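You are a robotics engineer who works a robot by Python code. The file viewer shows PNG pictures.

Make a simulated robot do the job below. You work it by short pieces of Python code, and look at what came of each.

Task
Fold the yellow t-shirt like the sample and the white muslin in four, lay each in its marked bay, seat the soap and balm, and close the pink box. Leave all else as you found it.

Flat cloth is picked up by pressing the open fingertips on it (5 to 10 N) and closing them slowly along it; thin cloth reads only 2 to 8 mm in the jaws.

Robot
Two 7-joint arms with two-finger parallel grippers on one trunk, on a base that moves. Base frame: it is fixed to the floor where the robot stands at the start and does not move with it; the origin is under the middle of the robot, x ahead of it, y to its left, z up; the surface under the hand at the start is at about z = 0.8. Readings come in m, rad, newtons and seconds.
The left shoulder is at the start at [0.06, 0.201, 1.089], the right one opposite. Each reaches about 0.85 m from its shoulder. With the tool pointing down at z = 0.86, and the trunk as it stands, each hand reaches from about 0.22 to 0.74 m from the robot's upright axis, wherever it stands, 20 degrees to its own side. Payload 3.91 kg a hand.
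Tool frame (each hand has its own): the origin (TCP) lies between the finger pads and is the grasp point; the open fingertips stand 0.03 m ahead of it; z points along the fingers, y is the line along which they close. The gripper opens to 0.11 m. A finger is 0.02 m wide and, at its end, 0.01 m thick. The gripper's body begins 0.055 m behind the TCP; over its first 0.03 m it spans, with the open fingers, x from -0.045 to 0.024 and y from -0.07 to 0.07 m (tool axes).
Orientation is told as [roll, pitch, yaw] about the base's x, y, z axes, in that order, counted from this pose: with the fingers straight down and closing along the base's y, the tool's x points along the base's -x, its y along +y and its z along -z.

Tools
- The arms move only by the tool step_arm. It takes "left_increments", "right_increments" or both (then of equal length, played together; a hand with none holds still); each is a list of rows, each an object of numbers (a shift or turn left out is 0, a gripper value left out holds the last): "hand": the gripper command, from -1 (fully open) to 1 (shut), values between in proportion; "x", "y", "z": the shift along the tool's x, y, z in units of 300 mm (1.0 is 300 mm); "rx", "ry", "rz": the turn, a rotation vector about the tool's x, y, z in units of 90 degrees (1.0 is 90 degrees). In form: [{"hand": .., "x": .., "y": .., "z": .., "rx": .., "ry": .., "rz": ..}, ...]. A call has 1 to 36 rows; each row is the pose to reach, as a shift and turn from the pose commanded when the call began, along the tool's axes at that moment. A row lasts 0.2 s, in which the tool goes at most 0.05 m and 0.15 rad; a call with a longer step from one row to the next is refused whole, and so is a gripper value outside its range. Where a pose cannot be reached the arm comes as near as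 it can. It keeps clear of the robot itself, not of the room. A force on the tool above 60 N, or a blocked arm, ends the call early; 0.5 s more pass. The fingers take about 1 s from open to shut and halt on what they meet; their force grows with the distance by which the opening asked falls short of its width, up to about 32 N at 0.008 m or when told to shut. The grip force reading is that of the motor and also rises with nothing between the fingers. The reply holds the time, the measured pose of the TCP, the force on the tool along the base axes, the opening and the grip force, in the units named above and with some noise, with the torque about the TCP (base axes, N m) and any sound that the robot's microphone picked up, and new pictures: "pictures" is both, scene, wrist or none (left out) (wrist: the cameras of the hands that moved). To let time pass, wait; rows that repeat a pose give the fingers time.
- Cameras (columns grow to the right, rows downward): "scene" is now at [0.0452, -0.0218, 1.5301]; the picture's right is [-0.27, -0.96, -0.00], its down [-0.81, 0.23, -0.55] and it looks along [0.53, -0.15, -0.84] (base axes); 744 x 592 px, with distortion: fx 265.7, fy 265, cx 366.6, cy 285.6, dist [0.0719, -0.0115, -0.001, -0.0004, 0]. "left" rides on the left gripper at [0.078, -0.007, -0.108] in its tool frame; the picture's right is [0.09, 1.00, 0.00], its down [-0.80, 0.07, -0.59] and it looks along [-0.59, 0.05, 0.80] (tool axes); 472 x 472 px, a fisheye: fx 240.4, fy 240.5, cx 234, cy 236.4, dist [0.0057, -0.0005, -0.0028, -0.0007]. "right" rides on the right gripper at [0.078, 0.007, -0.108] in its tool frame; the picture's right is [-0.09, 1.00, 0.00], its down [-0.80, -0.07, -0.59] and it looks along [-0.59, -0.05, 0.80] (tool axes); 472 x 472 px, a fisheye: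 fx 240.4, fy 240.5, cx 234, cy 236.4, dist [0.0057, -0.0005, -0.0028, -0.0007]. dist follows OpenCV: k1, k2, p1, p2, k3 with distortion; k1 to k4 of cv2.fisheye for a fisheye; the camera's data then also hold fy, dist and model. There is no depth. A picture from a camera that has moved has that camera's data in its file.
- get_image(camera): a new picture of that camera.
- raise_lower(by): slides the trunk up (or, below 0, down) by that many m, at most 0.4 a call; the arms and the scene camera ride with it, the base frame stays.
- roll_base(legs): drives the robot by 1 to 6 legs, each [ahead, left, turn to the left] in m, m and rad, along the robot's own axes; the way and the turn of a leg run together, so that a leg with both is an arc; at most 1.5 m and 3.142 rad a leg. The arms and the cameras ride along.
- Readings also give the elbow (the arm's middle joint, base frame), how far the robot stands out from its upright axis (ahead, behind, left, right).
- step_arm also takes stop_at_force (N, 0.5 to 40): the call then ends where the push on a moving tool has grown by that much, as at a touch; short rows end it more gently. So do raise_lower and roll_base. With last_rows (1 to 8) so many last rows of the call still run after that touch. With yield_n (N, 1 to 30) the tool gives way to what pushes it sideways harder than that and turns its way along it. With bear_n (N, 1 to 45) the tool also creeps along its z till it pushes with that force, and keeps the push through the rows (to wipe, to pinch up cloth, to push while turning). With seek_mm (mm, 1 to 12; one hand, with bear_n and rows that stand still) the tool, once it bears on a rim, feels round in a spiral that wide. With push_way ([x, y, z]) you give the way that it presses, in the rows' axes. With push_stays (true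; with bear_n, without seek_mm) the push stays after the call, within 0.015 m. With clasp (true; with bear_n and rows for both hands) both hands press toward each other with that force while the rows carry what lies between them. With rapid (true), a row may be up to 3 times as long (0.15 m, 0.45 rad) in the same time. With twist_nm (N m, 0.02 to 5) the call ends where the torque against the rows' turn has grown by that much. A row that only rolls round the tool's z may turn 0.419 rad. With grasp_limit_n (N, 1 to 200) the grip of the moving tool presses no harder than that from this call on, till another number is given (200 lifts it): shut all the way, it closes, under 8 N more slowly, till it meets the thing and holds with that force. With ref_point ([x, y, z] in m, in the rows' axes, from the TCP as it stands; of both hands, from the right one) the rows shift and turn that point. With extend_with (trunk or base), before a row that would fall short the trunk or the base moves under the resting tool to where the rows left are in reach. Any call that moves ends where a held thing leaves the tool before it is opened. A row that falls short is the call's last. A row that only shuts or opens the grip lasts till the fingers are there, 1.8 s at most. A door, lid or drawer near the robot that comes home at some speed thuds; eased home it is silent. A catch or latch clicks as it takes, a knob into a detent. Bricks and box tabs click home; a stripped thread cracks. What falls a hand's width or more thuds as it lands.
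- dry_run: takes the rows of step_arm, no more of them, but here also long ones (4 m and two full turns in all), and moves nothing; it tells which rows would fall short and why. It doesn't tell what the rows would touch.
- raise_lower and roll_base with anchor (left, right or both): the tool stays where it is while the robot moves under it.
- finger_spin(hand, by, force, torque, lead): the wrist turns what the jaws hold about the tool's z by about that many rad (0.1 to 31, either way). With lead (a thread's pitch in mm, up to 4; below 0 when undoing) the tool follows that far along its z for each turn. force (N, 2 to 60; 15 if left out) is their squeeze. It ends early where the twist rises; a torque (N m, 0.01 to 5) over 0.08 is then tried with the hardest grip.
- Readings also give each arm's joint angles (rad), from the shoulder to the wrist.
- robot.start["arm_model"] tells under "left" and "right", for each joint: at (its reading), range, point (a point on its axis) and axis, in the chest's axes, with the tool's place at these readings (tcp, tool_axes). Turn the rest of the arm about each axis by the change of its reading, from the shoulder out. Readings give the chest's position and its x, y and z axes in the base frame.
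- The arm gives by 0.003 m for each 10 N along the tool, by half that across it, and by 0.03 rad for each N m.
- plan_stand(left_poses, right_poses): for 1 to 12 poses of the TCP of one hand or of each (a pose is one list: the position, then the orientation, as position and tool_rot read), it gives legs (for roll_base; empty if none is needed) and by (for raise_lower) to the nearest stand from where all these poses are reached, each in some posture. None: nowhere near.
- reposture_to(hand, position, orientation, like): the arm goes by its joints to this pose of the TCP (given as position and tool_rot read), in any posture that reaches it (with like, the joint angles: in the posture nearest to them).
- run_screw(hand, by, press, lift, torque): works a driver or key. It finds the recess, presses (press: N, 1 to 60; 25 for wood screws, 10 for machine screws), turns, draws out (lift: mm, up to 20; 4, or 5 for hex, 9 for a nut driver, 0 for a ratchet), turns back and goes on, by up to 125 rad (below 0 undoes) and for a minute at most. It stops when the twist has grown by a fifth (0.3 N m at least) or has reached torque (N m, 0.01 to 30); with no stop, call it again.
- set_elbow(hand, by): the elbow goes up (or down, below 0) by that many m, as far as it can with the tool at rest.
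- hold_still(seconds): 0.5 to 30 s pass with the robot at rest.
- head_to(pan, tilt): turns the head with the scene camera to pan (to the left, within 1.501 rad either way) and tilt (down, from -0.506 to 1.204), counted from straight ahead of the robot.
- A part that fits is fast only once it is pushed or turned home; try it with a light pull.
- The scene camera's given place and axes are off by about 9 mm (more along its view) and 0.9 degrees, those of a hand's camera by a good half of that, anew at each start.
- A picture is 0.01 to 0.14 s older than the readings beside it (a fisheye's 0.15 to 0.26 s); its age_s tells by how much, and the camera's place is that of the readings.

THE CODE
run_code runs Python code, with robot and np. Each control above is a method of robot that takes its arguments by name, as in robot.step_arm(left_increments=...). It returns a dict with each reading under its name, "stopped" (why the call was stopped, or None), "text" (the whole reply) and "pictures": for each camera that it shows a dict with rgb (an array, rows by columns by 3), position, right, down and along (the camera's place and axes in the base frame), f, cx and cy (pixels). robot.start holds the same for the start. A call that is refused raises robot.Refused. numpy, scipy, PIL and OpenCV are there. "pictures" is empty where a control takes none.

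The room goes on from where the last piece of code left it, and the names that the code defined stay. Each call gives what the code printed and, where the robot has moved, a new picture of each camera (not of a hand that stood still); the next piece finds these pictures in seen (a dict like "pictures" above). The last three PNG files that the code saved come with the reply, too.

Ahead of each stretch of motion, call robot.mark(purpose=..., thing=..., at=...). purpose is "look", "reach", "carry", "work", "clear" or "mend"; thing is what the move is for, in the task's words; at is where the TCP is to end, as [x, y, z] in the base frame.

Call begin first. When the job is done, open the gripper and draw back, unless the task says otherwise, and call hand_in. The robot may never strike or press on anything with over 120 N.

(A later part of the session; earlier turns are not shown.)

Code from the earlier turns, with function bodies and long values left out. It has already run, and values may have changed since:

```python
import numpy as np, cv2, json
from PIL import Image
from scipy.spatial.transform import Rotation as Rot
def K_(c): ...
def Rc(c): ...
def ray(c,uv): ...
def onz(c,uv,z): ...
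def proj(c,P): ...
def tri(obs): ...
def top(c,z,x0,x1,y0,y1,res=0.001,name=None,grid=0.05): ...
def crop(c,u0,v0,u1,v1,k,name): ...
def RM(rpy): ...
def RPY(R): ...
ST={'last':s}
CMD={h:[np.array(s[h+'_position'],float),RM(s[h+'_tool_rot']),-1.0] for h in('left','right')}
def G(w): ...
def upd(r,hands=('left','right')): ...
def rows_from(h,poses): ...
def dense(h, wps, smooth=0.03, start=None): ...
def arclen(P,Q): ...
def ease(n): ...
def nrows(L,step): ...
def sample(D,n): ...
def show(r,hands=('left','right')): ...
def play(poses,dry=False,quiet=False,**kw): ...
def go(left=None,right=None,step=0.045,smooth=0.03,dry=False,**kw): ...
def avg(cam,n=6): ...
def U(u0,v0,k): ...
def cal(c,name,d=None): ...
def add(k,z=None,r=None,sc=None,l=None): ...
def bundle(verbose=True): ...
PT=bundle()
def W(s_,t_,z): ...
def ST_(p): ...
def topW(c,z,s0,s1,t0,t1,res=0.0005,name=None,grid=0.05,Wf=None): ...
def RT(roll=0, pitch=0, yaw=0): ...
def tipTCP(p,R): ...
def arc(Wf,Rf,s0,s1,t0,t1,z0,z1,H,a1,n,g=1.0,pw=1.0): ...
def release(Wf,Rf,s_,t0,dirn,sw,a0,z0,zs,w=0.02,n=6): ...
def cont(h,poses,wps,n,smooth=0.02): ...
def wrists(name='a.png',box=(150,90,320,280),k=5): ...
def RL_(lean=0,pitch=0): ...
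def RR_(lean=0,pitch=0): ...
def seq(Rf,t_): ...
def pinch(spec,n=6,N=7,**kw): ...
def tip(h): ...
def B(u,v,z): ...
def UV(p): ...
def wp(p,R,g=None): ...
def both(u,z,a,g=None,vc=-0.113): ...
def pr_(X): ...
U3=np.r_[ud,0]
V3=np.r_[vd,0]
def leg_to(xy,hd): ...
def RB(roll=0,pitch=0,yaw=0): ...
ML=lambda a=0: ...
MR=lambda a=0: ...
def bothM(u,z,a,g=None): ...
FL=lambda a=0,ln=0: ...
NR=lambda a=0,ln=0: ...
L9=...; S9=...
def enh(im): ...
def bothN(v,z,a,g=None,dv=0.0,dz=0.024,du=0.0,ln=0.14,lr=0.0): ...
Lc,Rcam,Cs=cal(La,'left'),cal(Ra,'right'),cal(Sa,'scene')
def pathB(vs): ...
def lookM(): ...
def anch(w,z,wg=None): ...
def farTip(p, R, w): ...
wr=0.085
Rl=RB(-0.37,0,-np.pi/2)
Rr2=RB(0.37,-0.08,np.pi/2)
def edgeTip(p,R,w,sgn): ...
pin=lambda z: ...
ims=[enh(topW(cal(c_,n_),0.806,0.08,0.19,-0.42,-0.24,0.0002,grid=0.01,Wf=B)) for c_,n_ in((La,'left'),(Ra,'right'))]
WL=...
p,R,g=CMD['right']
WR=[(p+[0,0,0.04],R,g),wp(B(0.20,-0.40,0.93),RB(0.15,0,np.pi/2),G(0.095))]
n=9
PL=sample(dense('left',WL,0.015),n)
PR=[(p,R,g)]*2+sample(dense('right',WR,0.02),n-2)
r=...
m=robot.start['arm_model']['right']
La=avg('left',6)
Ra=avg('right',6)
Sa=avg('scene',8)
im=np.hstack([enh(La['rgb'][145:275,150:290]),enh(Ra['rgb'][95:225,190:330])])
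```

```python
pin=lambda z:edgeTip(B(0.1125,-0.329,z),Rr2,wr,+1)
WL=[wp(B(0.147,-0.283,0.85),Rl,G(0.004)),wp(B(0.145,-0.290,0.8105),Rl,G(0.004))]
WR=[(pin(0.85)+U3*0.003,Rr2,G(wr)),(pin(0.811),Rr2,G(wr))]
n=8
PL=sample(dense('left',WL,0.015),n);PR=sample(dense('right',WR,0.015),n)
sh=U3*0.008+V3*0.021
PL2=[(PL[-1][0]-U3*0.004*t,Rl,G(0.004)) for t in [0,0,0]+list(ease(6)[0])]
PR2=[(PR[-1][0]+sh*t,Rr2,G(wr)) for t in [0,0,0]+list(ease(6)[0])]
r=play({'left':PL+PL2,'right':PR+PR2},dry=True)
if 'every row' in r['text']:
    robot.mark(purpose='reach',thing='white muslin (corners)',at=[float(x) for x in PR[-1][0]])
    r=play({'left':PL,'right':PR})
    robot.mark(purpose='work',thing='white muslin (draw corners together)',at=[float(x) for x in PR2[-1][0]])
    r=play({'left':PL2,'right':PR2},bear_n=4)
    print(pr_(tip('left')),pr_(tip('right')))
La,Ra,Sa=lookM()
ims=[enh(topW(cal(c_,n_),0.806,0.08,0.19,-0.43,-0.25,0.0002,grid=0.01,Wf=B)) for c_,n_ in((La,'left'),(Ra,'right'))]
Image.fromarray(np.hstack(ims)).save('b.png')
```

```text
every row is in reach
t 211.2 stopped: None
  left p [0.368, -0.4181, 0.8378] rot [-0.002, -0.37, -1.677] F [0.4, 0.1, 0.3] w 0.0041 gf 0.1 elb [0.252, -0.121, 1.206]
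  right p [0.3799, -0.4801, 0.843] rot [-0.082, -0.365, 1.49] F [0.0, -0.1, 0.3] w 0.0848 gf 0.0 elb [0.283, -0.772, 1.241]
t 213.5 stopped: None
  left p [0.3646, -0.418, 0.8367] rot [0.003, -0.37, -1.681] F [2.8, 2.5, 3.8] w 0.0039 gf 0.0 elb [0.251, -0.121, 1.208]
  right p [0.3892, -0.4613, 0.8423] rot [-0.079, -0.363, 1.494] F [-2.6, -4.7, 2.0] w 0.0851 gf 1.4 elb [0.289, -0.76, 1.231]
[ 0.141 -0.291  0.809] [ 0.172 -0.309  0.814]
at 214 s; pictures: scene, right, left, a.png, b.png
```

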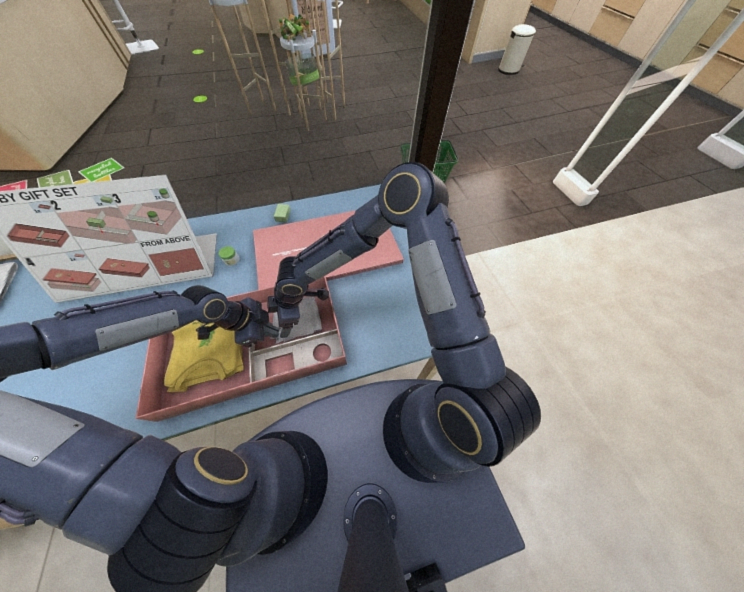

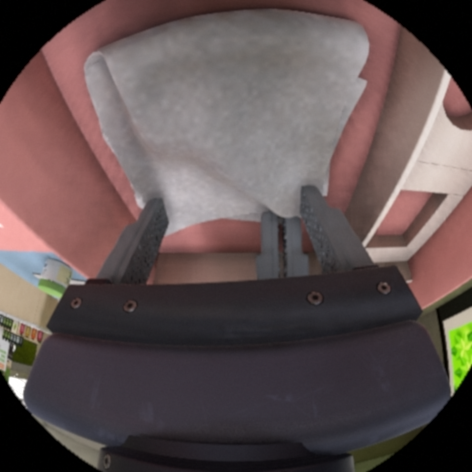

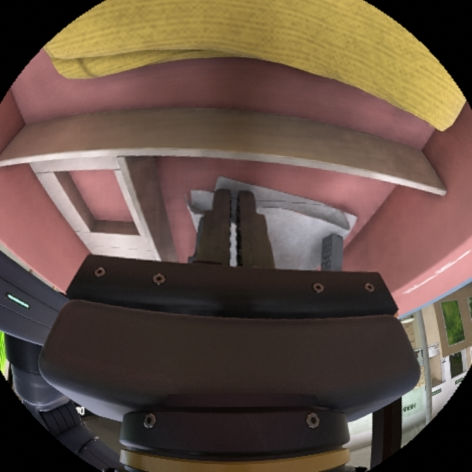

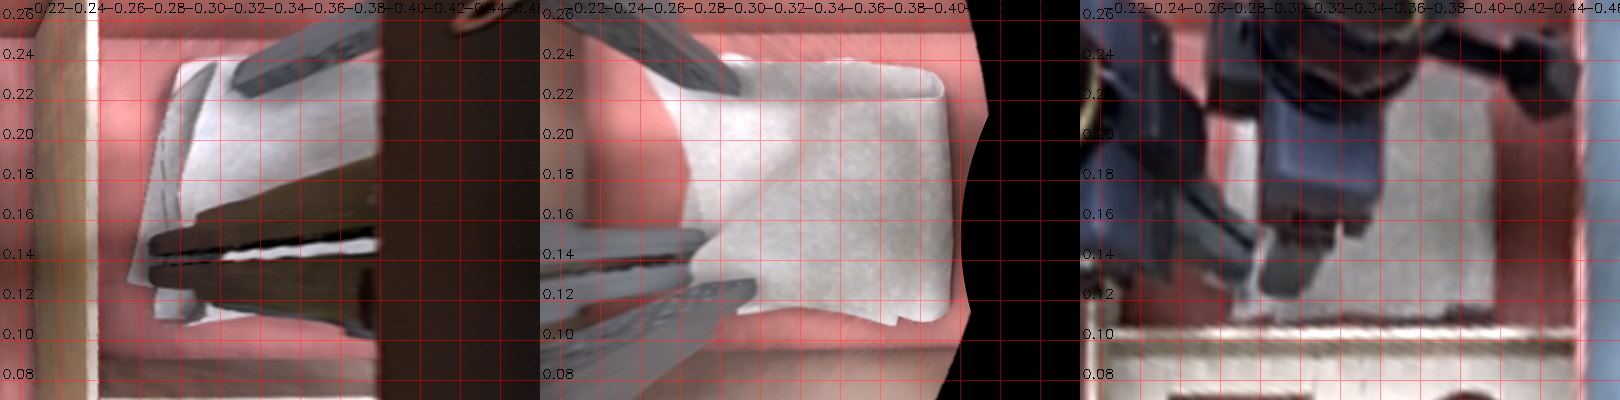

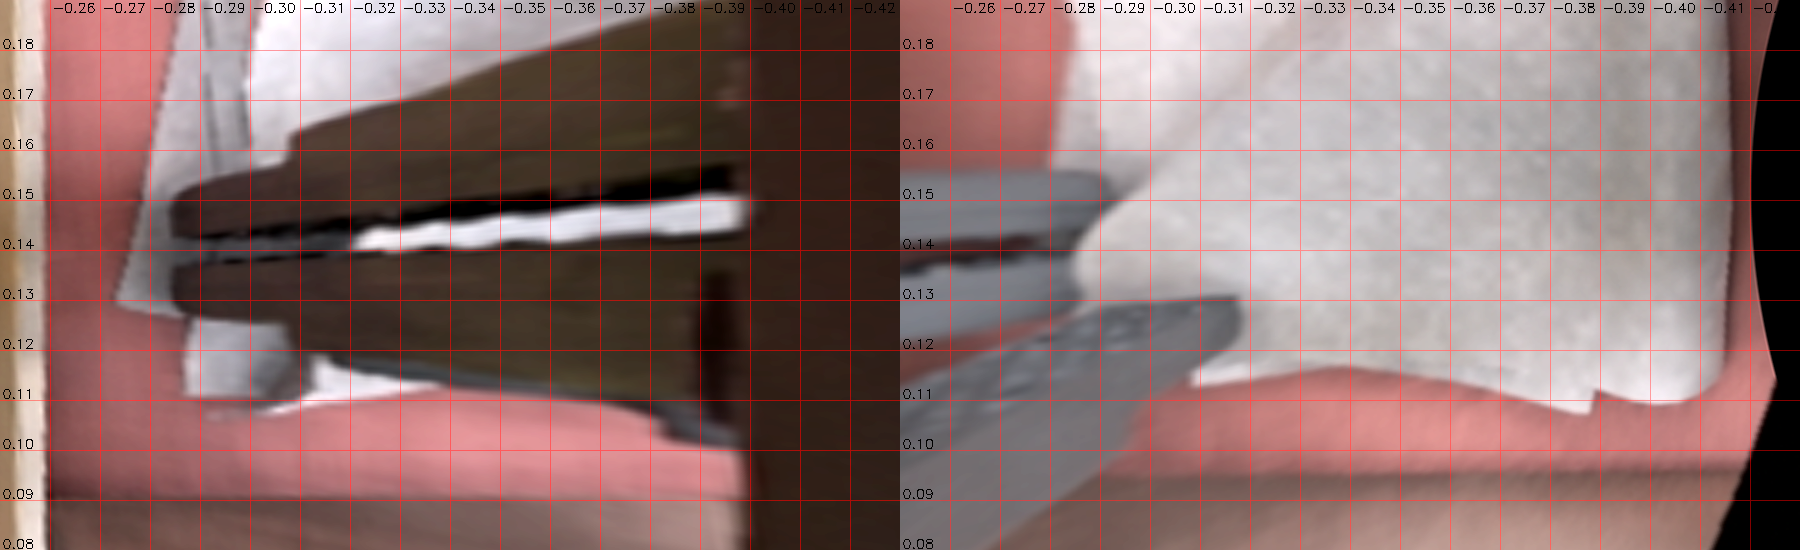

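```python
p,R,g=CMD['left']
WL=[(p+V3*0.010+U3*0.002+[0,0,0.025],R,g),wp(B(0.17,-0.26,0.90),RB(-0.2,0,-np.pi/2),G(0.05)),wp(B(0.215,-0.24,0.94),RB(-0.1,0,-np.pi/2),G(0.09))]
p,R,g=CMD['right']
WR=[(p+[0,0,0.04]-V3*0.004,R,g),wp(B(0.22,-0.41,0.94),RB(0.15,0,np.pi/2),G(0.10))]
n=10
PL=sample(dense('left',WL,0.015),n);PR=[(p,R,g)]*3+sample(dense('right',WR,0.02),n-3)
r=play({'left':PL,'right':PR},dry=True)
if 'every row' in r['text']:
    robot.mark(purpose='clear',thing='white muslin',at=[float(x) for x in PR[-1][0]])
    r=play({'left':PL,'right':PR})
La,Ra,Sa=lookM()
im=np.hstack([enh(La['rgb'][145:275,130:270]),enh(Ra['rgb'][105:235,200:340])]);crop(im,0,0,im.shape[1],im.shape[0],7,'b.png')
```

```text
every row is in reach
t 216.2 stopped: None
  left p [0.4424, -0.384, 0.9681] rot [-0.007, -0.105, -1.677] F [0.4, 0.0, 0.3] w 0.0903 gf 0.1 elb [0.236, -0.157, 1.277]
  right p [0.4282, -0.56, 0.9692] rot [-0.005, -0.154, 1.463] F [-0.2, -0.3, 0.1] w 0.0988 gf 0.1 elb [0.245, -0.821, 1.285]
at 216 s; pictures: scene, right, left, a.png, b.png
```

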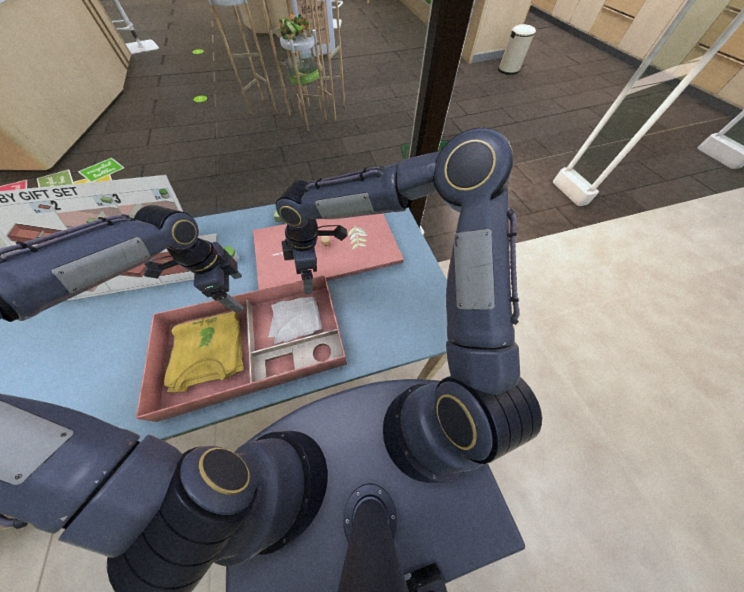

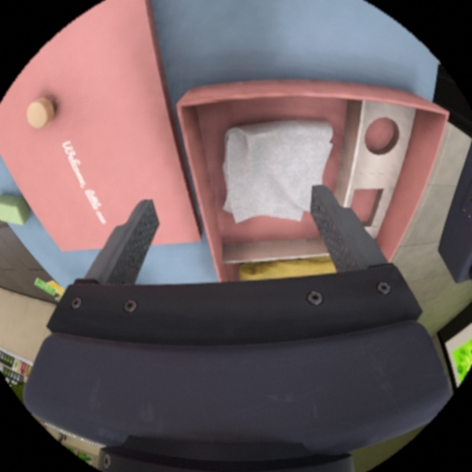

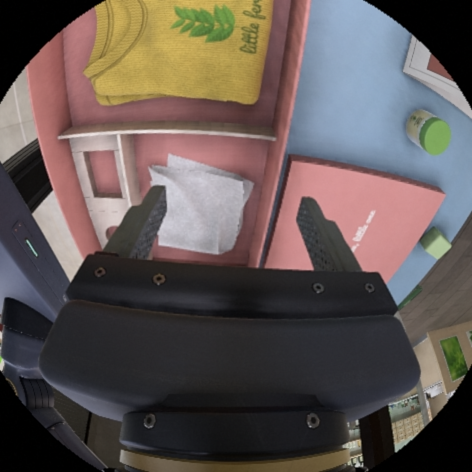

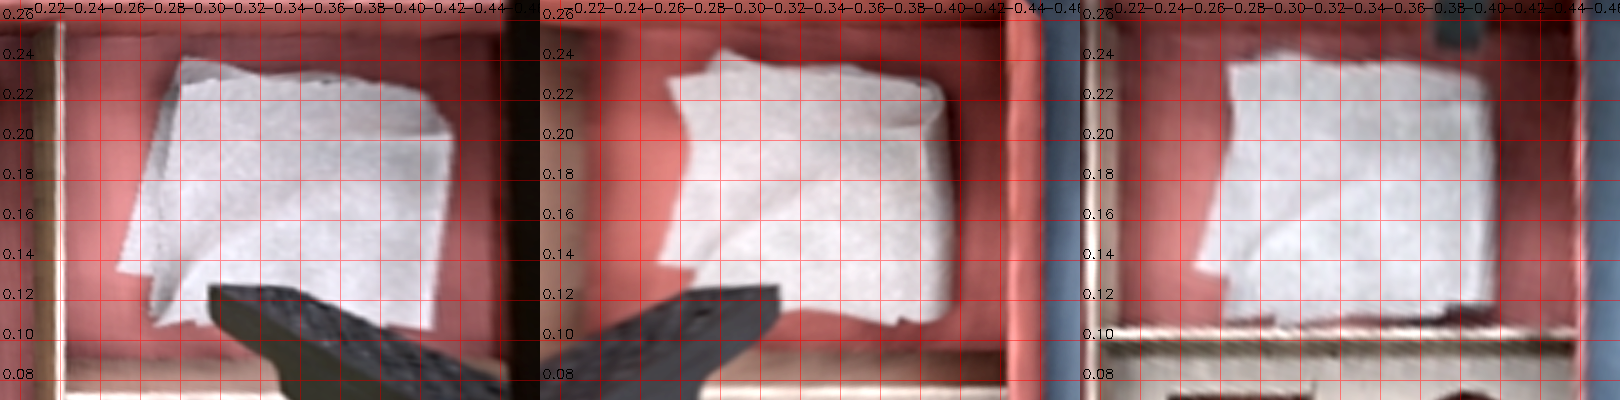

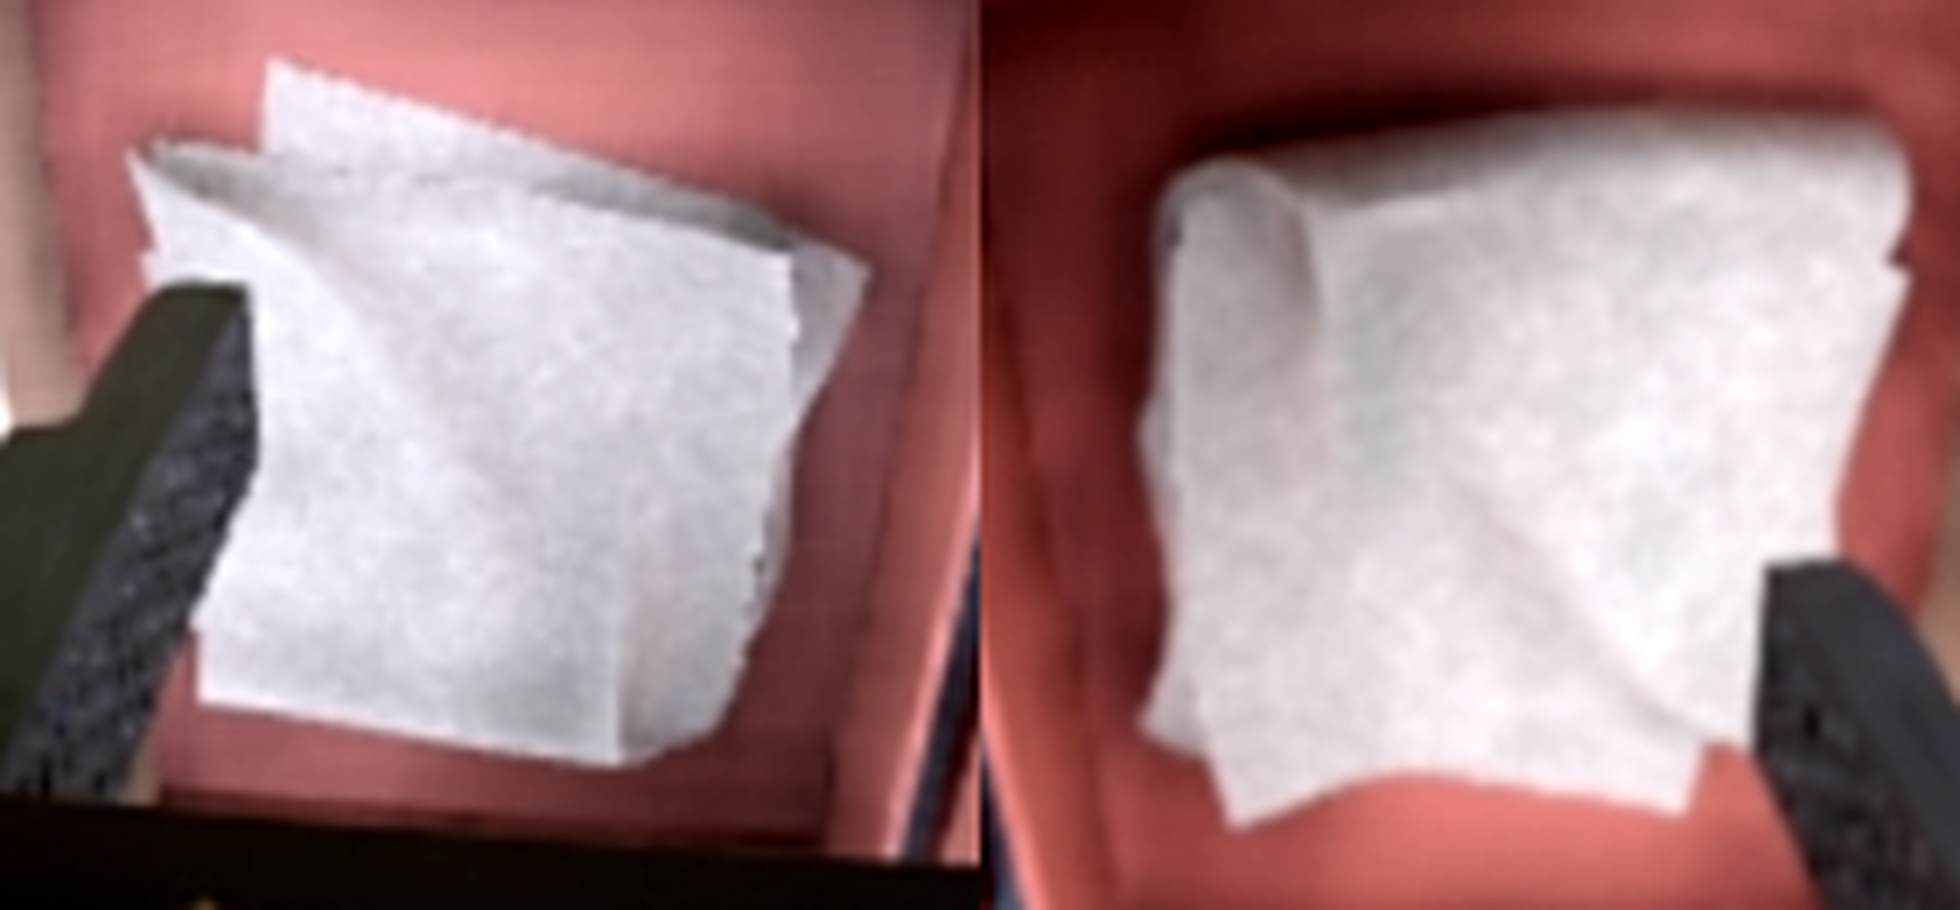

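```python
L1=avg('left',8);R1=avg('right',8);S1=avg('scene',10)
a=Image.fromarray(L1['rgb'][95:275,392:472]).resize((80*6,180*6),Image.LANCZOS)
b=Image.fromarray(R1['rgb'][70:250,0:100]).resize((100*6,180*6),Image.LANCZOS)
c=Image.fromarray(S1['rgb'][180:360,210:360]).resize((150*6,180*6),Image.LANCZOS)
Image.fromarray(np.hstack([a,b,c])).save('a.png')
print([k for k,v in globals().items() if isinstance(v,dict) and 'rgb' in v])
m=robot.start['arm_model']['left'];print({k:np.round(np.array(v,float),3).tolist() for k,v in m.items()})
```

```text
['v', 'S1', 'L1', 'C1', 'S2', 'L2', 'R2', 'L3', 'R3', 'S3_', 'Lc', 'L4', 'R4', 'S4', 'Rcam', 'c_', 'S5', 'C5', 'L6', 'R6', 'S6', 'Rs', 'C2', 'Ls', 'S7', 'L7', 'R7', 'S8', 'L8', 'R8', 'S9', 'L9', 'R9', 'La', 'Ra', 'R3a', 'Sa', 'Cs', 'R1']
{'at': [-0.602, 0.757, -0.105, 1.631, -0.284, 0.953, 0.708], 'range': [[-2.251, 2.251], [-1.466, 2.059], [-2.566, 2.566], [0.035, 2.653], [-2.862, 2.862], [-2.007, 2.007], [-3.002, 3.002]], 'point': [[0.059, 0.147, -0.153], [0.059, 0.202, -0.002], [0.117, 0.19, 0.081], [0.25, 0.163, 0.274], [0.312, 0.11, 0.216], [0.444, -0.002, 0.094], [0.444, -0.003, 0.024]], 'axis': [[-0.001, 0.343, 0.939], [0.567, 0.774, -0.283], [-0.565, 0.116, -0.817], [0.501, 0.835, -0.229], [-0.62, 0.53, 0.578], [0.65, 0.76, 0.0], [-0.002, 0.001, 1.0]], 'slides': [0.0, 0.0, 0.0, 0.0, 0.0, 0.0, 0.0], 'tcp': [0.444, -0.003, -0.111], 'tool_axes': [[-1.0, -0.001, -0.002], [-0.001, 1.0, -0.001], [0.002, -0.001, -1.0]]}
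at 216 s; pictures: a.png
```

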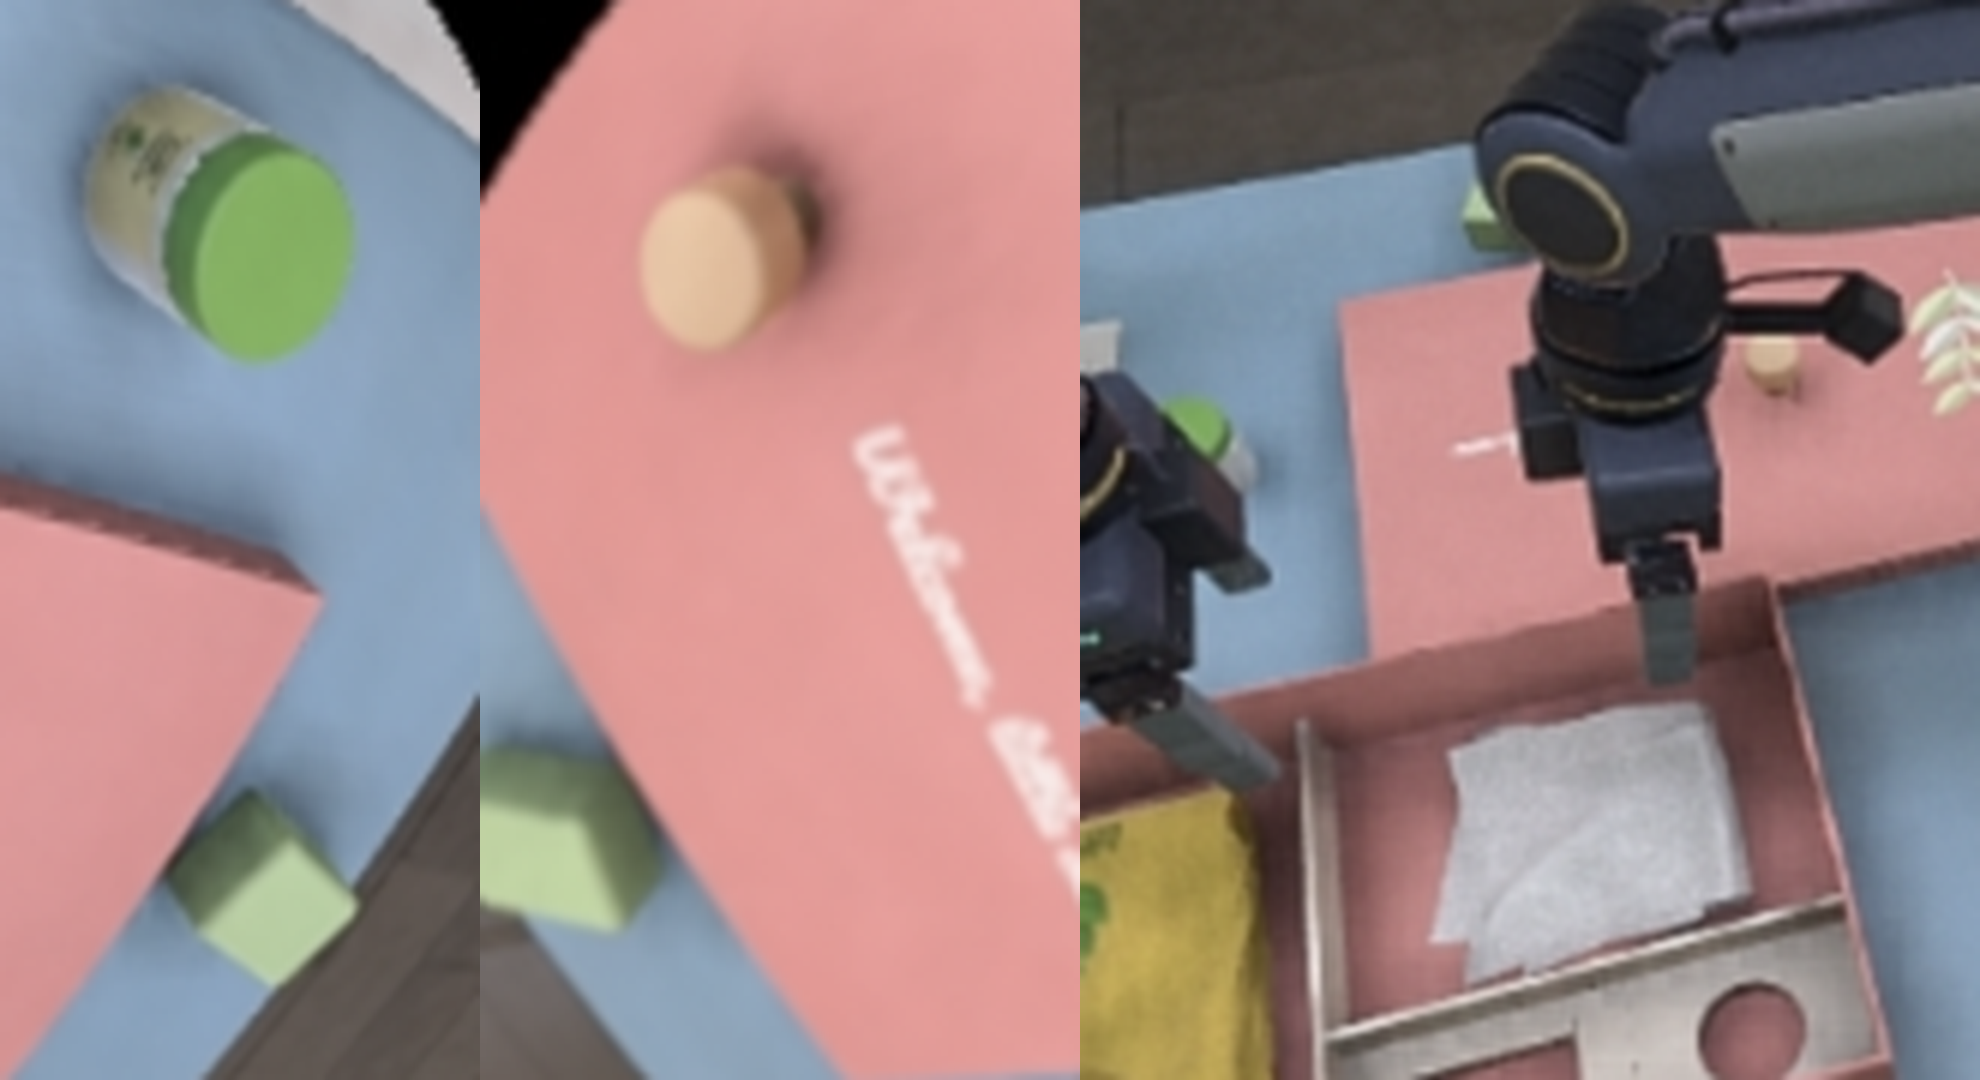

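```python
Lc_=cal(L1,'left');Rc_=cal(R1,'right');Sc_=cal(S1,'scene')
uL=U(392,95,6);uR=lambda a,b:U(0,70,6)(a-480,b);uS=lambda a,b:U(210,180,6)(a-1080,b)
for nm,o in dict(soapNR=[(Lc_,uL(197,930)),(Rc_,uR(575,812))],soapNL=[(Lc_,uL(290,845)),(Rc_,uR(622,935)),(Sc_,uS(1463,220))],soapNL0=[(Lc_,uL(252,788)),(Rc_,uR(662,860)),(Sc_,uS(1470,250))],
   balm=[(Lc_,uL(273,257)),(Sc_,uS(1195,422))],knob=[(Rc_,uR(698,270)),(Sc_,uS(1770,352))],lidFL=[(Lc_,uL(322,598)),(Sc_,uS(1338,302))]).items():
    X,e=tri(o);print(nm,pr_(X),e)
for z in(0.825,0.83,0.835):
    P=np.array([UV(onz(Lc_,uL(*q),z)[0]) for q in((197,930),(290,845),(358,905),(275,990))]);print(z,P.round(3).tolist(),P.mean(0).round(3),np.linalg.norm(P-np.roll(P,-1,0),axis=1).round(3),np.arctan2(*(P[2]+P[3]-P[0]-P[1])[::-1]))
from scipy.optimize import least_squares
AM={h:{k:np.array(v,float) for k,v in robot.start['arm_model'][h].items()} for h in('left','right')}
def fk(h,q,allp=False):
    m=AM[h];Rw=np.eye(3);t=np.zeros(3);pts=[]
    for i in range(7):
        a=m['axis'][i]/np.linalg.norm(m['axis'][i]);Ri=Rot.from_rotvec(a*(q[i]-m['at'][i])).as_matrix();p=m['point'][i]
        pts.append(Rw@p+t);t=Rw@(p-Ri@p)+t;Rw=Rw@Ri
    T=m['tool_axes'].T;u_,_,vt=np.linalg.svd(T);T=u_@vt
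    return (Rw@m['tcp']+t,Rw@T,np.array(pts)) if allp else (Rw@m['tcp']+t,Rw@T)
def chest(st): # st=(x,y,heading,z)
    return np.array([st[0],st[1],st[3]]),Rot.from_euler('z',st[2]).as_matrix()
def ik(h,p,R,st,q0,reg=0.01,marg=0.05):
    c,Rc0=chest(st);pl=Rc0.T@(np.array(p)-c);Rl_=Rc0.T@R;lo,hi=AM[h]['range'].T;lo=lo+marg;hi=hi-marg
    q0=np.clip(q0,lo+1e-4,hi-1e-4)
    def f(q):
        a,b=fk(h,q);return np.r_[(a-pl)*10,Rot.from_matrix(b.T@Rl_).as_rotvec()*2,(q-q0)*reg]
    s=least_squares(f,q0,bounds=(lo,hi));e=f(s.x)
    return s.x,np.linalg.norm(e[:3])/10,np.linalg.norm(e[3:6])/2
rr=ST['last'];st0=(*rr['robot x, y, heading'],rr['chest position'][2])
for h in('left','right'):
    a,b=fk(h,rr[h+'_joint angles']);c,Rc0=chest(st0);print(h,(Rc0@a+c).round(4),rr[h+'_position'],Rot.from_matrix((Rc0@b).T@RM(rr[h+'_tool_rot'])).magnitude())
print(UV(np.array(st0[:2])),rr['stands out'])
```

```text
soapNR [ 0.58  -0.375  0.825] [array([0.3, 0.3]), array([ 0.3, -0.3])]
soapNL [ 0.591 -0.334  0.83 ] [array([0.7, 0.3]), array([ 0.1, -0. ]), array([0.2, 0.4])]
soapNL0 [ 0.596 -0.334  0.801] [array([ 0.8, -0.5]), array([0.1, 1.6]), array([1.3, 0.4])]
balm [ 0.465 -0.179  0.832] [array([2. , 0.9]), array([0.4, 0.9])]
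knob [ 0.415 -0.49   0.852] [array([-0.3,  0. ]), array([-0. ,  0.1])]
lidFL [ 0.546 -0.257  0.825] [array([1.2, 0.5]), array([0.4, 0.6])]
0.825 [[0.579, -0.375], [0.596, -0.338], [0.657, -0.358], [0.646, -0.4]] [ 0.619 -0.368] [0.041 0.065 0.043 0.071] -0.3408168789377152
0.83 [[0.571, -0.371], [0.588, -0.334], [0.648, -0.354], [0.637, -0.395]] [ 0.611 -0.363] [0.04  0.064 0.042 0.07 ] -0.3408168789377129
0.835 [[0.564, -0.366], [0.58, -0.33], [0.639, -0.35], [0.628, -0.39]] [ 0.603 -0.359] [0.039 0.062 0.041 0.068] -0.3408168789377127
left [ 0.4417 -0.3852  0.9671] [0.4424, -0.384, 0.9681] 0.002599144487531987
right [ 0.4281 -0.5611  0.9682] [0.4282, -0.56, 0.9692] 0.002397693809720353
[-0.2632 -0.4421] [0.55, 0.29, 0.49, 0.33]
at 216 s; pictures: none, as the robot has not moved
```

```python
def persp(c,target,up=(0,0,1),f=330,W=640,H=640):
    o=np.array(c['position']);z=np.array(target)-o;z/=np.linalg.norm(z);x=np.cross(z,up);x/=np.linalg.norm(x);y=np.cross(z,x)
    a,b=np.meshgrid(np.arange(W)-W/2,np.arange(H)-H/2);D=z+a.reshape(-1,1)/f*x+b.reshape(-1,1)/f*y
    uv=proj(c,o+D).reshape(H,W,2).astype(np.float32)
    im=cv2.remap(np.ascontiguousarray(c['rgb']),uv[...,0],uv[...,1],cv2.INTER_CUBIC)
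    pj=lambda P:(int(W/2+f*((P-o)@x)/((P-o)@z)),int(H/2+f*((P-o)@y)/((P-o)@z)))
    return im,pj
c0,Rch=chest(st0);ims=[]
for c in(Lc_,Rc_):
    im,pj=persp(c,[c0[0],c0[1],0.75],f=420,W=800,H=800);im=np.clip(255*(im/255.)**0.6,0,255).astype(np.uint8).copy()
    for fx,col in((0,(255,0,0)),(0.1,(0,255,0)),(0.15,(255,255,0))):
        for z in np.arange(0.3,1.11,0.1):
            P=np.r_[c0[:2],z]+Rch[:,0]*fx;cv2.circle(im,pj(P),3,col,-1);cv2.putText(im,'%.1f'%z,pj(P),0,0.4,col,1)
    ims.append(im)
Image.fromarray(np.hstack(ims)).save('a.png')
for k in ['C1','L2','R2','L3','R3','Lc','L4','R4','Rcam','C5','L6','R6','Rs','C2','Ls','L7','R7','L8','R8','L9','R9','R3a','Cs']:
    c=globals()[k];print(k,c['rgb'].shape[:2],np.round(c['position'],2),np.round(c['along'],2))
```

```text
C1 (592, 744) [ 0.05 -0.02  1.52] [ 0.52 -0.15 -0.84]
L2 (472, 472) [0.5  0.34 0.95] [ 0.59 -0.01 -0.81]
R2 (472, 472) [0.24 0.3  0.95] [ 0.59 -0.11 -0.8 ]
L3 (472, 472) [ 0.52 -0.57  0.95] [-0.67  0.27 -0.69]
R3 (472, 472) [ 0.26 -0.53  0.94] [ 0.63  0.16 -0.76]
Lc (472, 472) [ 0.52 -0.55  1.13] [-0.71 -0.06 -0.7 ]
L4 (472, 472) [0.31 0.3  1.  ] [-0.01 -0.59 -0.8 ]
R4 (472, 472) [0.29 0.02 1.  ] [ 0.11  0.59 -0.8 ]
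Rcam (472, 472) [ 0.27 -0.52  1.1 ] [ 0.61 -0.21 -0.76]
C5 (592, 744) [ 0.05 -0.02  1.52] [ 0.52 -0.15 -0.84]
L6 (472, 472) [ 0.42 -0.02  1.12] [-0.01 -0.6  -0.8 ]
R6 (472, 472) [ 0.37 -0.52  1.12] [ 0.11  0.58 -0.81]
Rs (472, 472) [ 0.11 -0.56  1.25] [ 0.59 -0.06 -0.8 ]
C2 (592, 744) [ 0.05 -0.02  1.52] [ 0.52 -0.15 -0.84]
Ls (472, 472) [ 0.37 -0.01  1.09] [ 0.59  0.06 -0.8 ]
L7 (472, 472) [ 0.39 -0.02  1.11] [ 0.05 -0.59 -0.8 ]
R7 (472, 472) [ 0.39 -0.39  1.11] [ 0.05  0.58 -0.81]
L8 (472, 472) [ 0.33 -0.59  1.11] [-0.01 -0.59 -0.8 ]
R8 (472, 472) [ 0.29 -0.96  1.11] [ 0.11  0.58 -0.81]
L9 (472, 472) [ 0.48 -0.8   1.03] [-0.59  0.01 -0.81]
R9 (472, 472) [ 0.23 -0.77  1.03] [ 0.58 -0.11 -0.8 ]
R3a (472, 472) [ 0.24 -0.78  0.94] [ 0.59 -0.11 -0.8 ]
Cs (592, 744) [-0.01 -0.56  1.52] [ 0.5  -0.2  -0.84]
at 216 s; pictures: a.png
```

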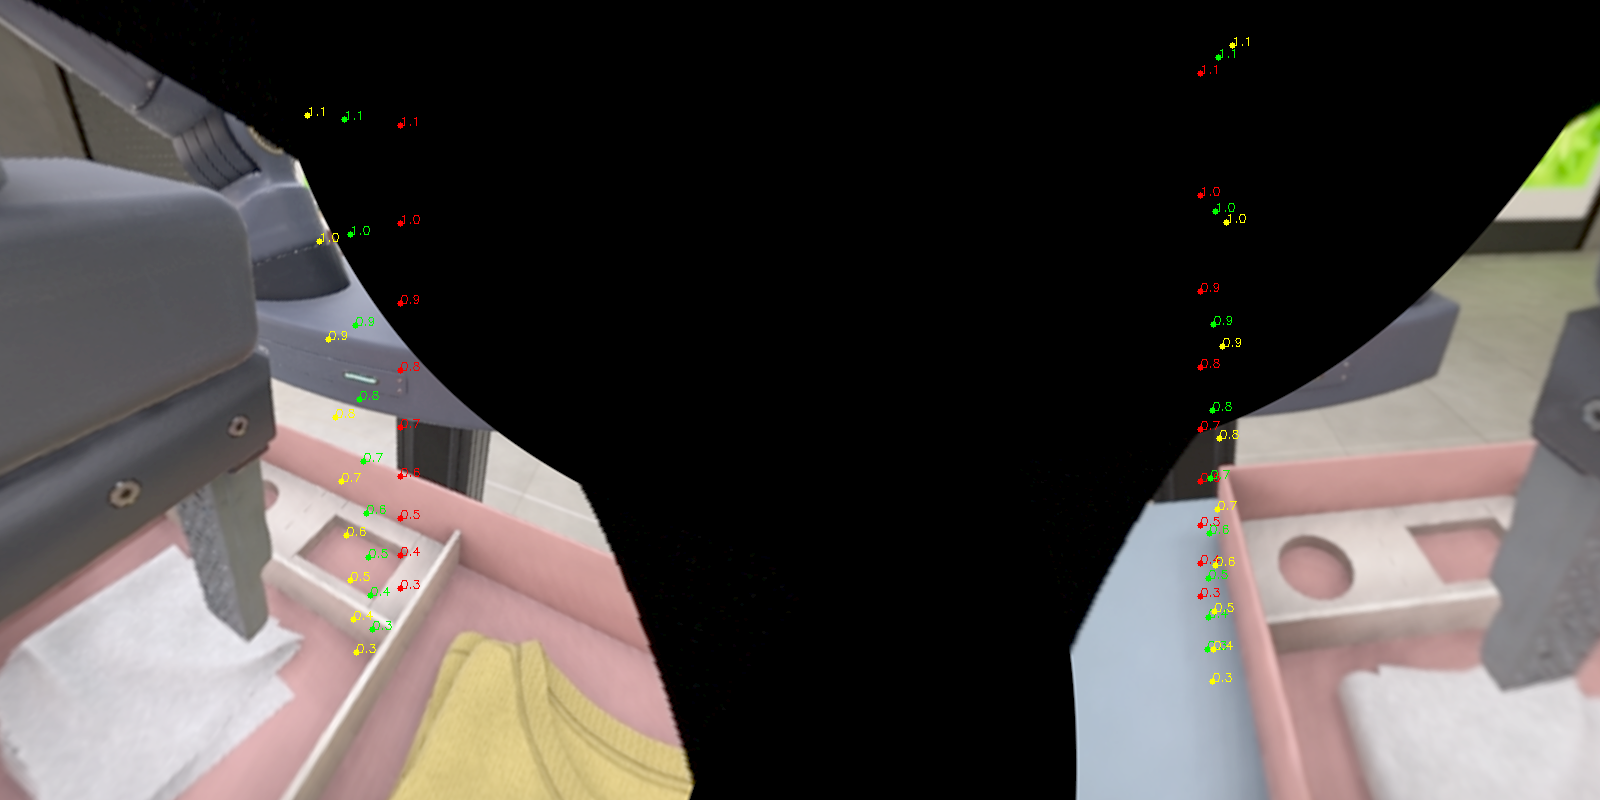

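```python
Wc=lambda a,b,z:np.r_[c0[:2]+Rch[:2,0]*a+Rch[:2,1]*b,z]
im1=topW(Sc_,0.875,-0.25,0.35,-0.35,0.35,0.001,grid=0.05,Wf=Wc)
im1=np.clip(255*(im1/255.)**0.7,0,255).astype(np.uint8)
c=cal(L9,'left');im,pj=persp(c,[c0[0],c0[1],0.8],f=600,W=900,H=im1.shape[0]);im=np.clip(255*(im/255.)**0.6,0,255).astype(np.uint8).copy()
for fx,col in((0,(255,0,0)),(0.1,(0,255,0))):
    for z in np.arange(0.6,1.11,0.05):
        P=np.r_[c0[:2],z]+Rch[:,0]*fx;cv2.circle(im,pj(P),2,col,-1);cv2.putText(im,'%.2f'%z,pj(P),0,0.4,col,1)
Image.fromarray(np.hstack([im1,im])).save('a.png')
print(Cs['position'],S9['position'])
```

```text
[-0.01   -0.5596  1.5237] [-0.0129 -0.5602  1.5294]
at 216 s; pictures: a.png
```

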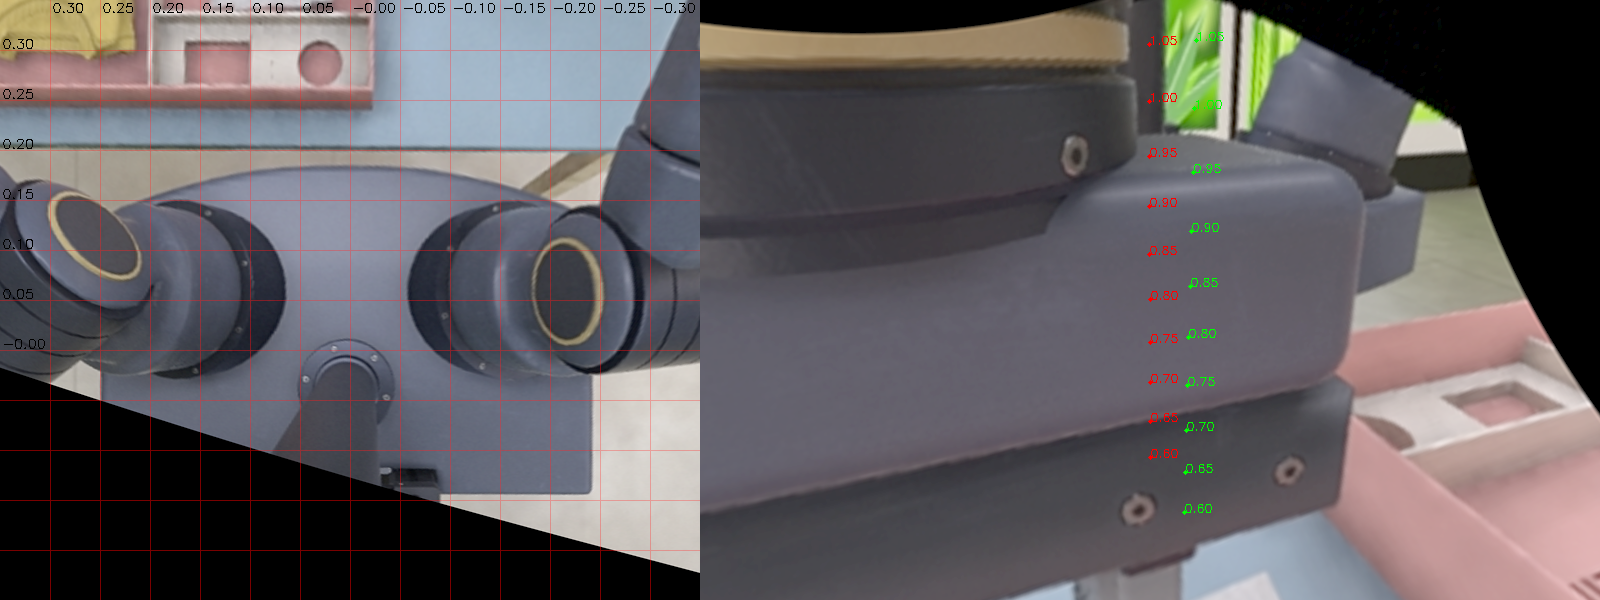

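```python
def pray(c,target,a,b,f,W,H):
    o=np.array(c['position']);z=np.array(target)-o;z/=np.linalg.norm(z);x=np.cross(z,(0,0,1));x/=np.linalg.norm(x);y=np.cross(z,x)
    return proj(c,o+z+(a-W/2)/f*x+(b-H/2)/f*y)[0]
tg=[c0[0],c0[1],0.75];loc=lambda X:np.r_[(Rch.T@(X-c0))[:2],X[2]].round(3)
X,e=tri([(Lc_,pray(Lc_,tg,401,384,420,800,800)),(Rc_,pray(Rc_,tg,545,372,420,800,800))]);print('panel screws',loc(X),e)
def onx(c,uv,xx):
    d=ray(c,uv)[0];o=np.array(c['position']);t=(xx-(o-c0)@Rch[:,0])/(d@Rch[:,0]);return o+t*d
for xx in(0.15,0.17):
    print(xx,'L bottom',loc(onx(Lc_,pray(Lc_,tg,330,398,420,800,800),xx)),'LED',loc(onx(Lc_,pray(Lc_,tg,361,378,420,800,800),xx)),'top',loc(onx(Lc_,pray(Lc_,tg,330,337,420,800,800),xx)),'R bottom',loc(onx(Rc_,pray(Rc_,tg,450,416,420,800,800),xx)))
for xx in(0.09,0.11):print(xx,'corner',loc(onx(Rc_,pray(Rc_,tg,658,305,420,800,800),xx)),loc(onx(Rc_,pray(Rc_,tg,637,377,420,800,800),xx)))
a=np.clip(255*(L1['rgb'][180:380,0:110]/255.)**0.5,0,255).astype(np.uint8);b=np.clip(255*(R1['rgb'][130:330,400:472]/255.)**0.5,0,255).astype(np.uint8)
im=np.hstack([a,b]);crop(im,0,0,im.shape[1],im.shape[0],5,'a.png')
```

```text
panel screws [0.172 0.104 0.882] [array([ 1.1, -0.8]), array([1.2, 0.9])]
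0.15 L bottom [ 0.15  -0.005  0.826] LED [0.15  0.041 0.864] top [0.15  0.003 0.904] R bottom [0.15  0.029 0.824]
0.17 L bottom [0.17  0.012 0.841] LED [0.17  0.056 0.877] top [0.17  0.02  0.914] R bottom [0.17  0.023 0.839]
0.09 corner [0.09  0.26  0.903] [0.09  0.265 0.816]
0.11 corner [0.11  0.243 0.911] [0.11  0.248 0.829]
at 216 s; pictures: a.png
```

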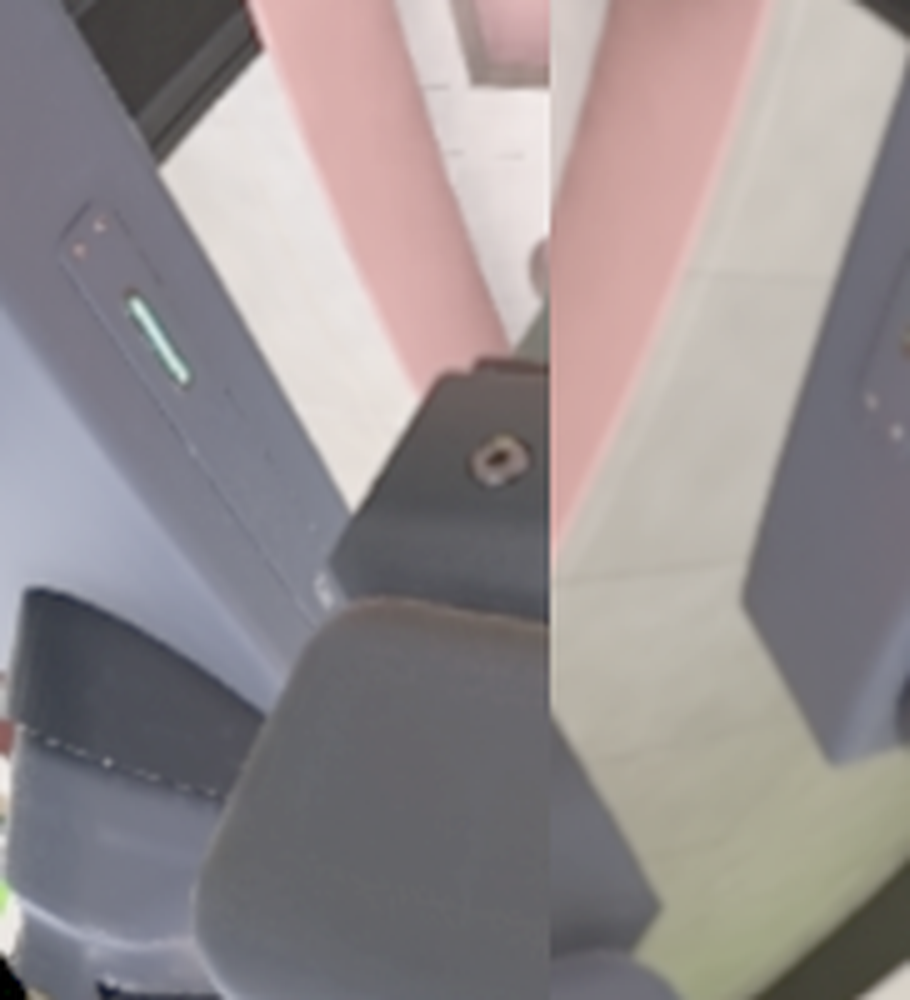

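```python
ims=[];offs={}
for k in('C1','Cs','S9','S8'):
    c=cal(globals()[k],'scene');uv=proj(c,B(0.48,-0.16,0.92))[0];u0,v0=int(uv[0])-50,int(uv[1])-70;offs[k]=(u0,v0)
    ims.append(c['rgb'][v0:v0+140,u0:u0+95]);print(k,u0,v0,np.round(c['position'],3))
im=np.hstack(ims);crop(im,0,0,im.shape[1],im.shape[0],5,'a.png')
```

```text
C1 349 124 [ 0.05  -0.022  1.519]
Cs 155 157 [-0.007 -0.56   1.518]
S9 158 159 [-0.01  -0.561  1.524]
S8 158 159 [-0.01  -0.56   1.524]
at 216 s; pictures: a.png
```

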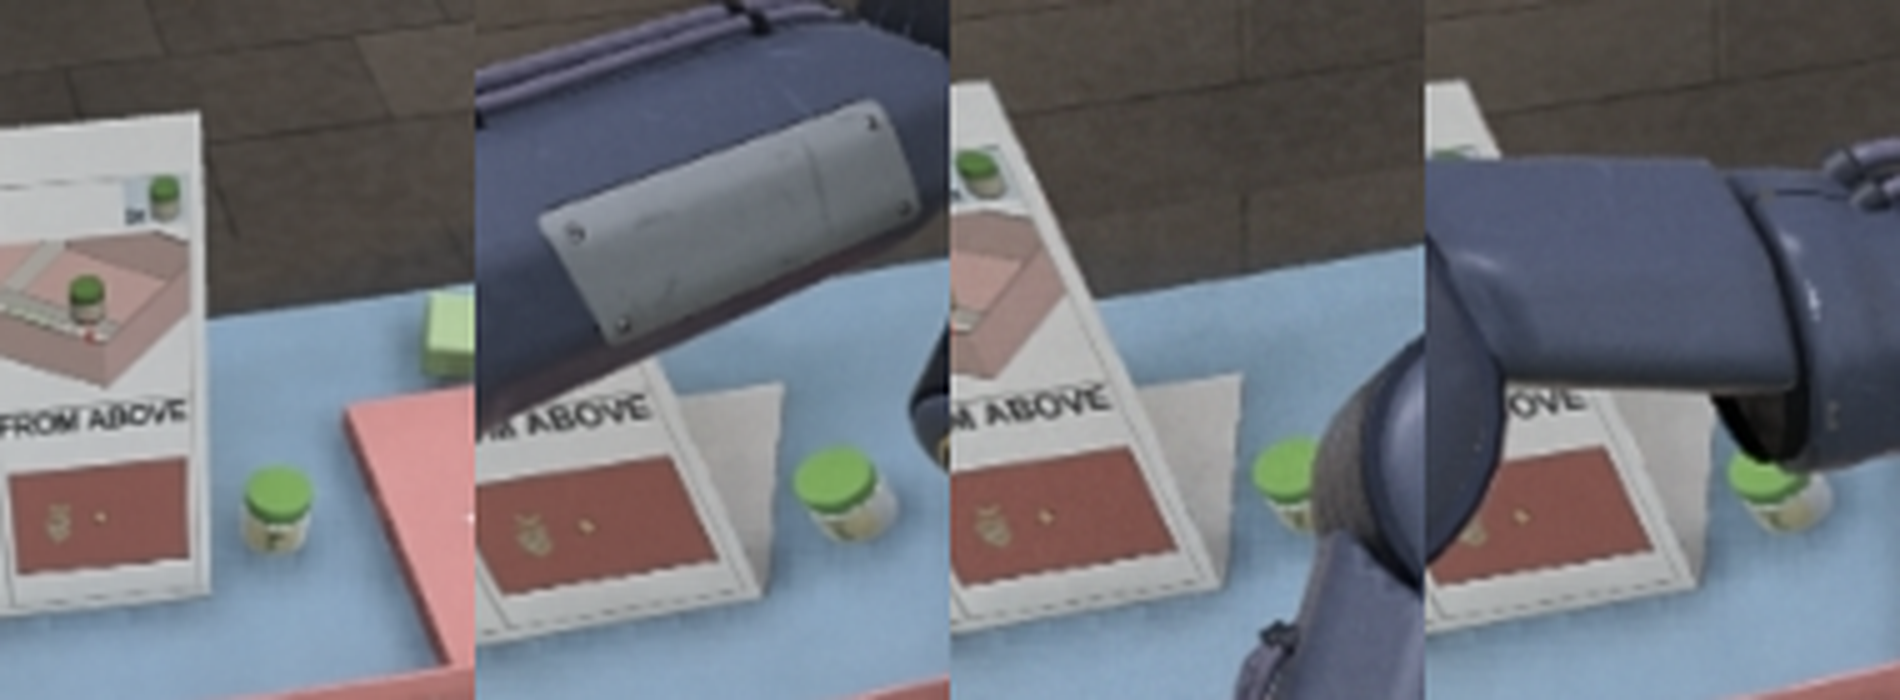

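```python
cC={k:cal(globals()[k],'scene') for k in offs}
def ob(k,a,b):
    i=list(offs).index(k);return (cC[k],U(*offs[k],5)(a-475*i,b))
for nm,o in dict(cardTop=[ob('C1',199,111),ob('S9',989,80)],cardFoot=[ob('C1',210,594),ob('S9',1222,588),ob('Cs',762,596)],cap=[ob('C1',279,489),ob('Cs',835,473),(Lc_,uL(273,257))],
     lidFL=[ob('C1',345,410),(Lc_,uL(322,598)),(Sc_,uS(1338,302))],soapNL=[ob('C1',427,348),(Lc_,uL(290,845)),(Rc_,uR(622,935))],soapFL=[ob('C1',428,295),(Lc_,uL(358,905))]).items():
    X,e=tri(o);print(nm,pr_(X),e)
print('plate',pr_(onz(*ob('Cs',782,383),0.8)[0]))
c=cC['Cs']
Image.fromarray(np.hstack([topW(cC['C1'],0.824,0.24,0.68,-0.78,-0.10,0.001,grid=0.05,Wf=B),topW(Sc_,0.824,0.24,0.68,-0.78,-0.10,0.001,grid=0.05,Wf=B)])).save('a.png')
Image.fromarray(np.hstack([topW(Lc_,0.824,0.24,0.68,-0.78,-0.10,0.001,grid=0.05,Wf=B),topW(Rc_,0.824,0.24,0.68,-0.78,-0.10,0.001,grid=0.05,Wf=B)])).save('b.png')
Image.fromarray(np.hstack([enh(topW(c_,0.814,-0.01,0.11,-0.47,-0.22,0.0004,grid=0.01,Wf=B)) for c_ in(Lc_,Rc_,Sc_)])).save('c.png')
```

```text
cardTop [ 0.539 -0.127  1.061] [array([-0.1, -3.1]), array([1.5, 3.3])]
cardFoot [ 0.396 -0.116  0.798] [array([-0.3, -2.2]), array([1.3, 1.6]), array([-0.5,  0.8])]
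cap [ 0.453 -0.179  0.832] [array([-0.1, -2.4]), array([0.2, 0.9]), array([-3.5, -2.2])]
lidFL [ 0.539 -0.256  0.822] [array([ 0.3, -3.8]), array([-1.9, -2. ]), array([0.5, 2.7])]
soapNL [ 0.583 -0.333  0.827] [array([ 0.4, -3.3]), array([-2.2, -1.4]), array([ 3.6, -1.2])]
soapFL [ 0.565 -0.316  0.876] [array([ 0., -0.]), array([ 0., -0.])]
plate [ 0.584 -0.133  0.8  ]
at 216 s; pictures: a.png, b.png, c.png
```

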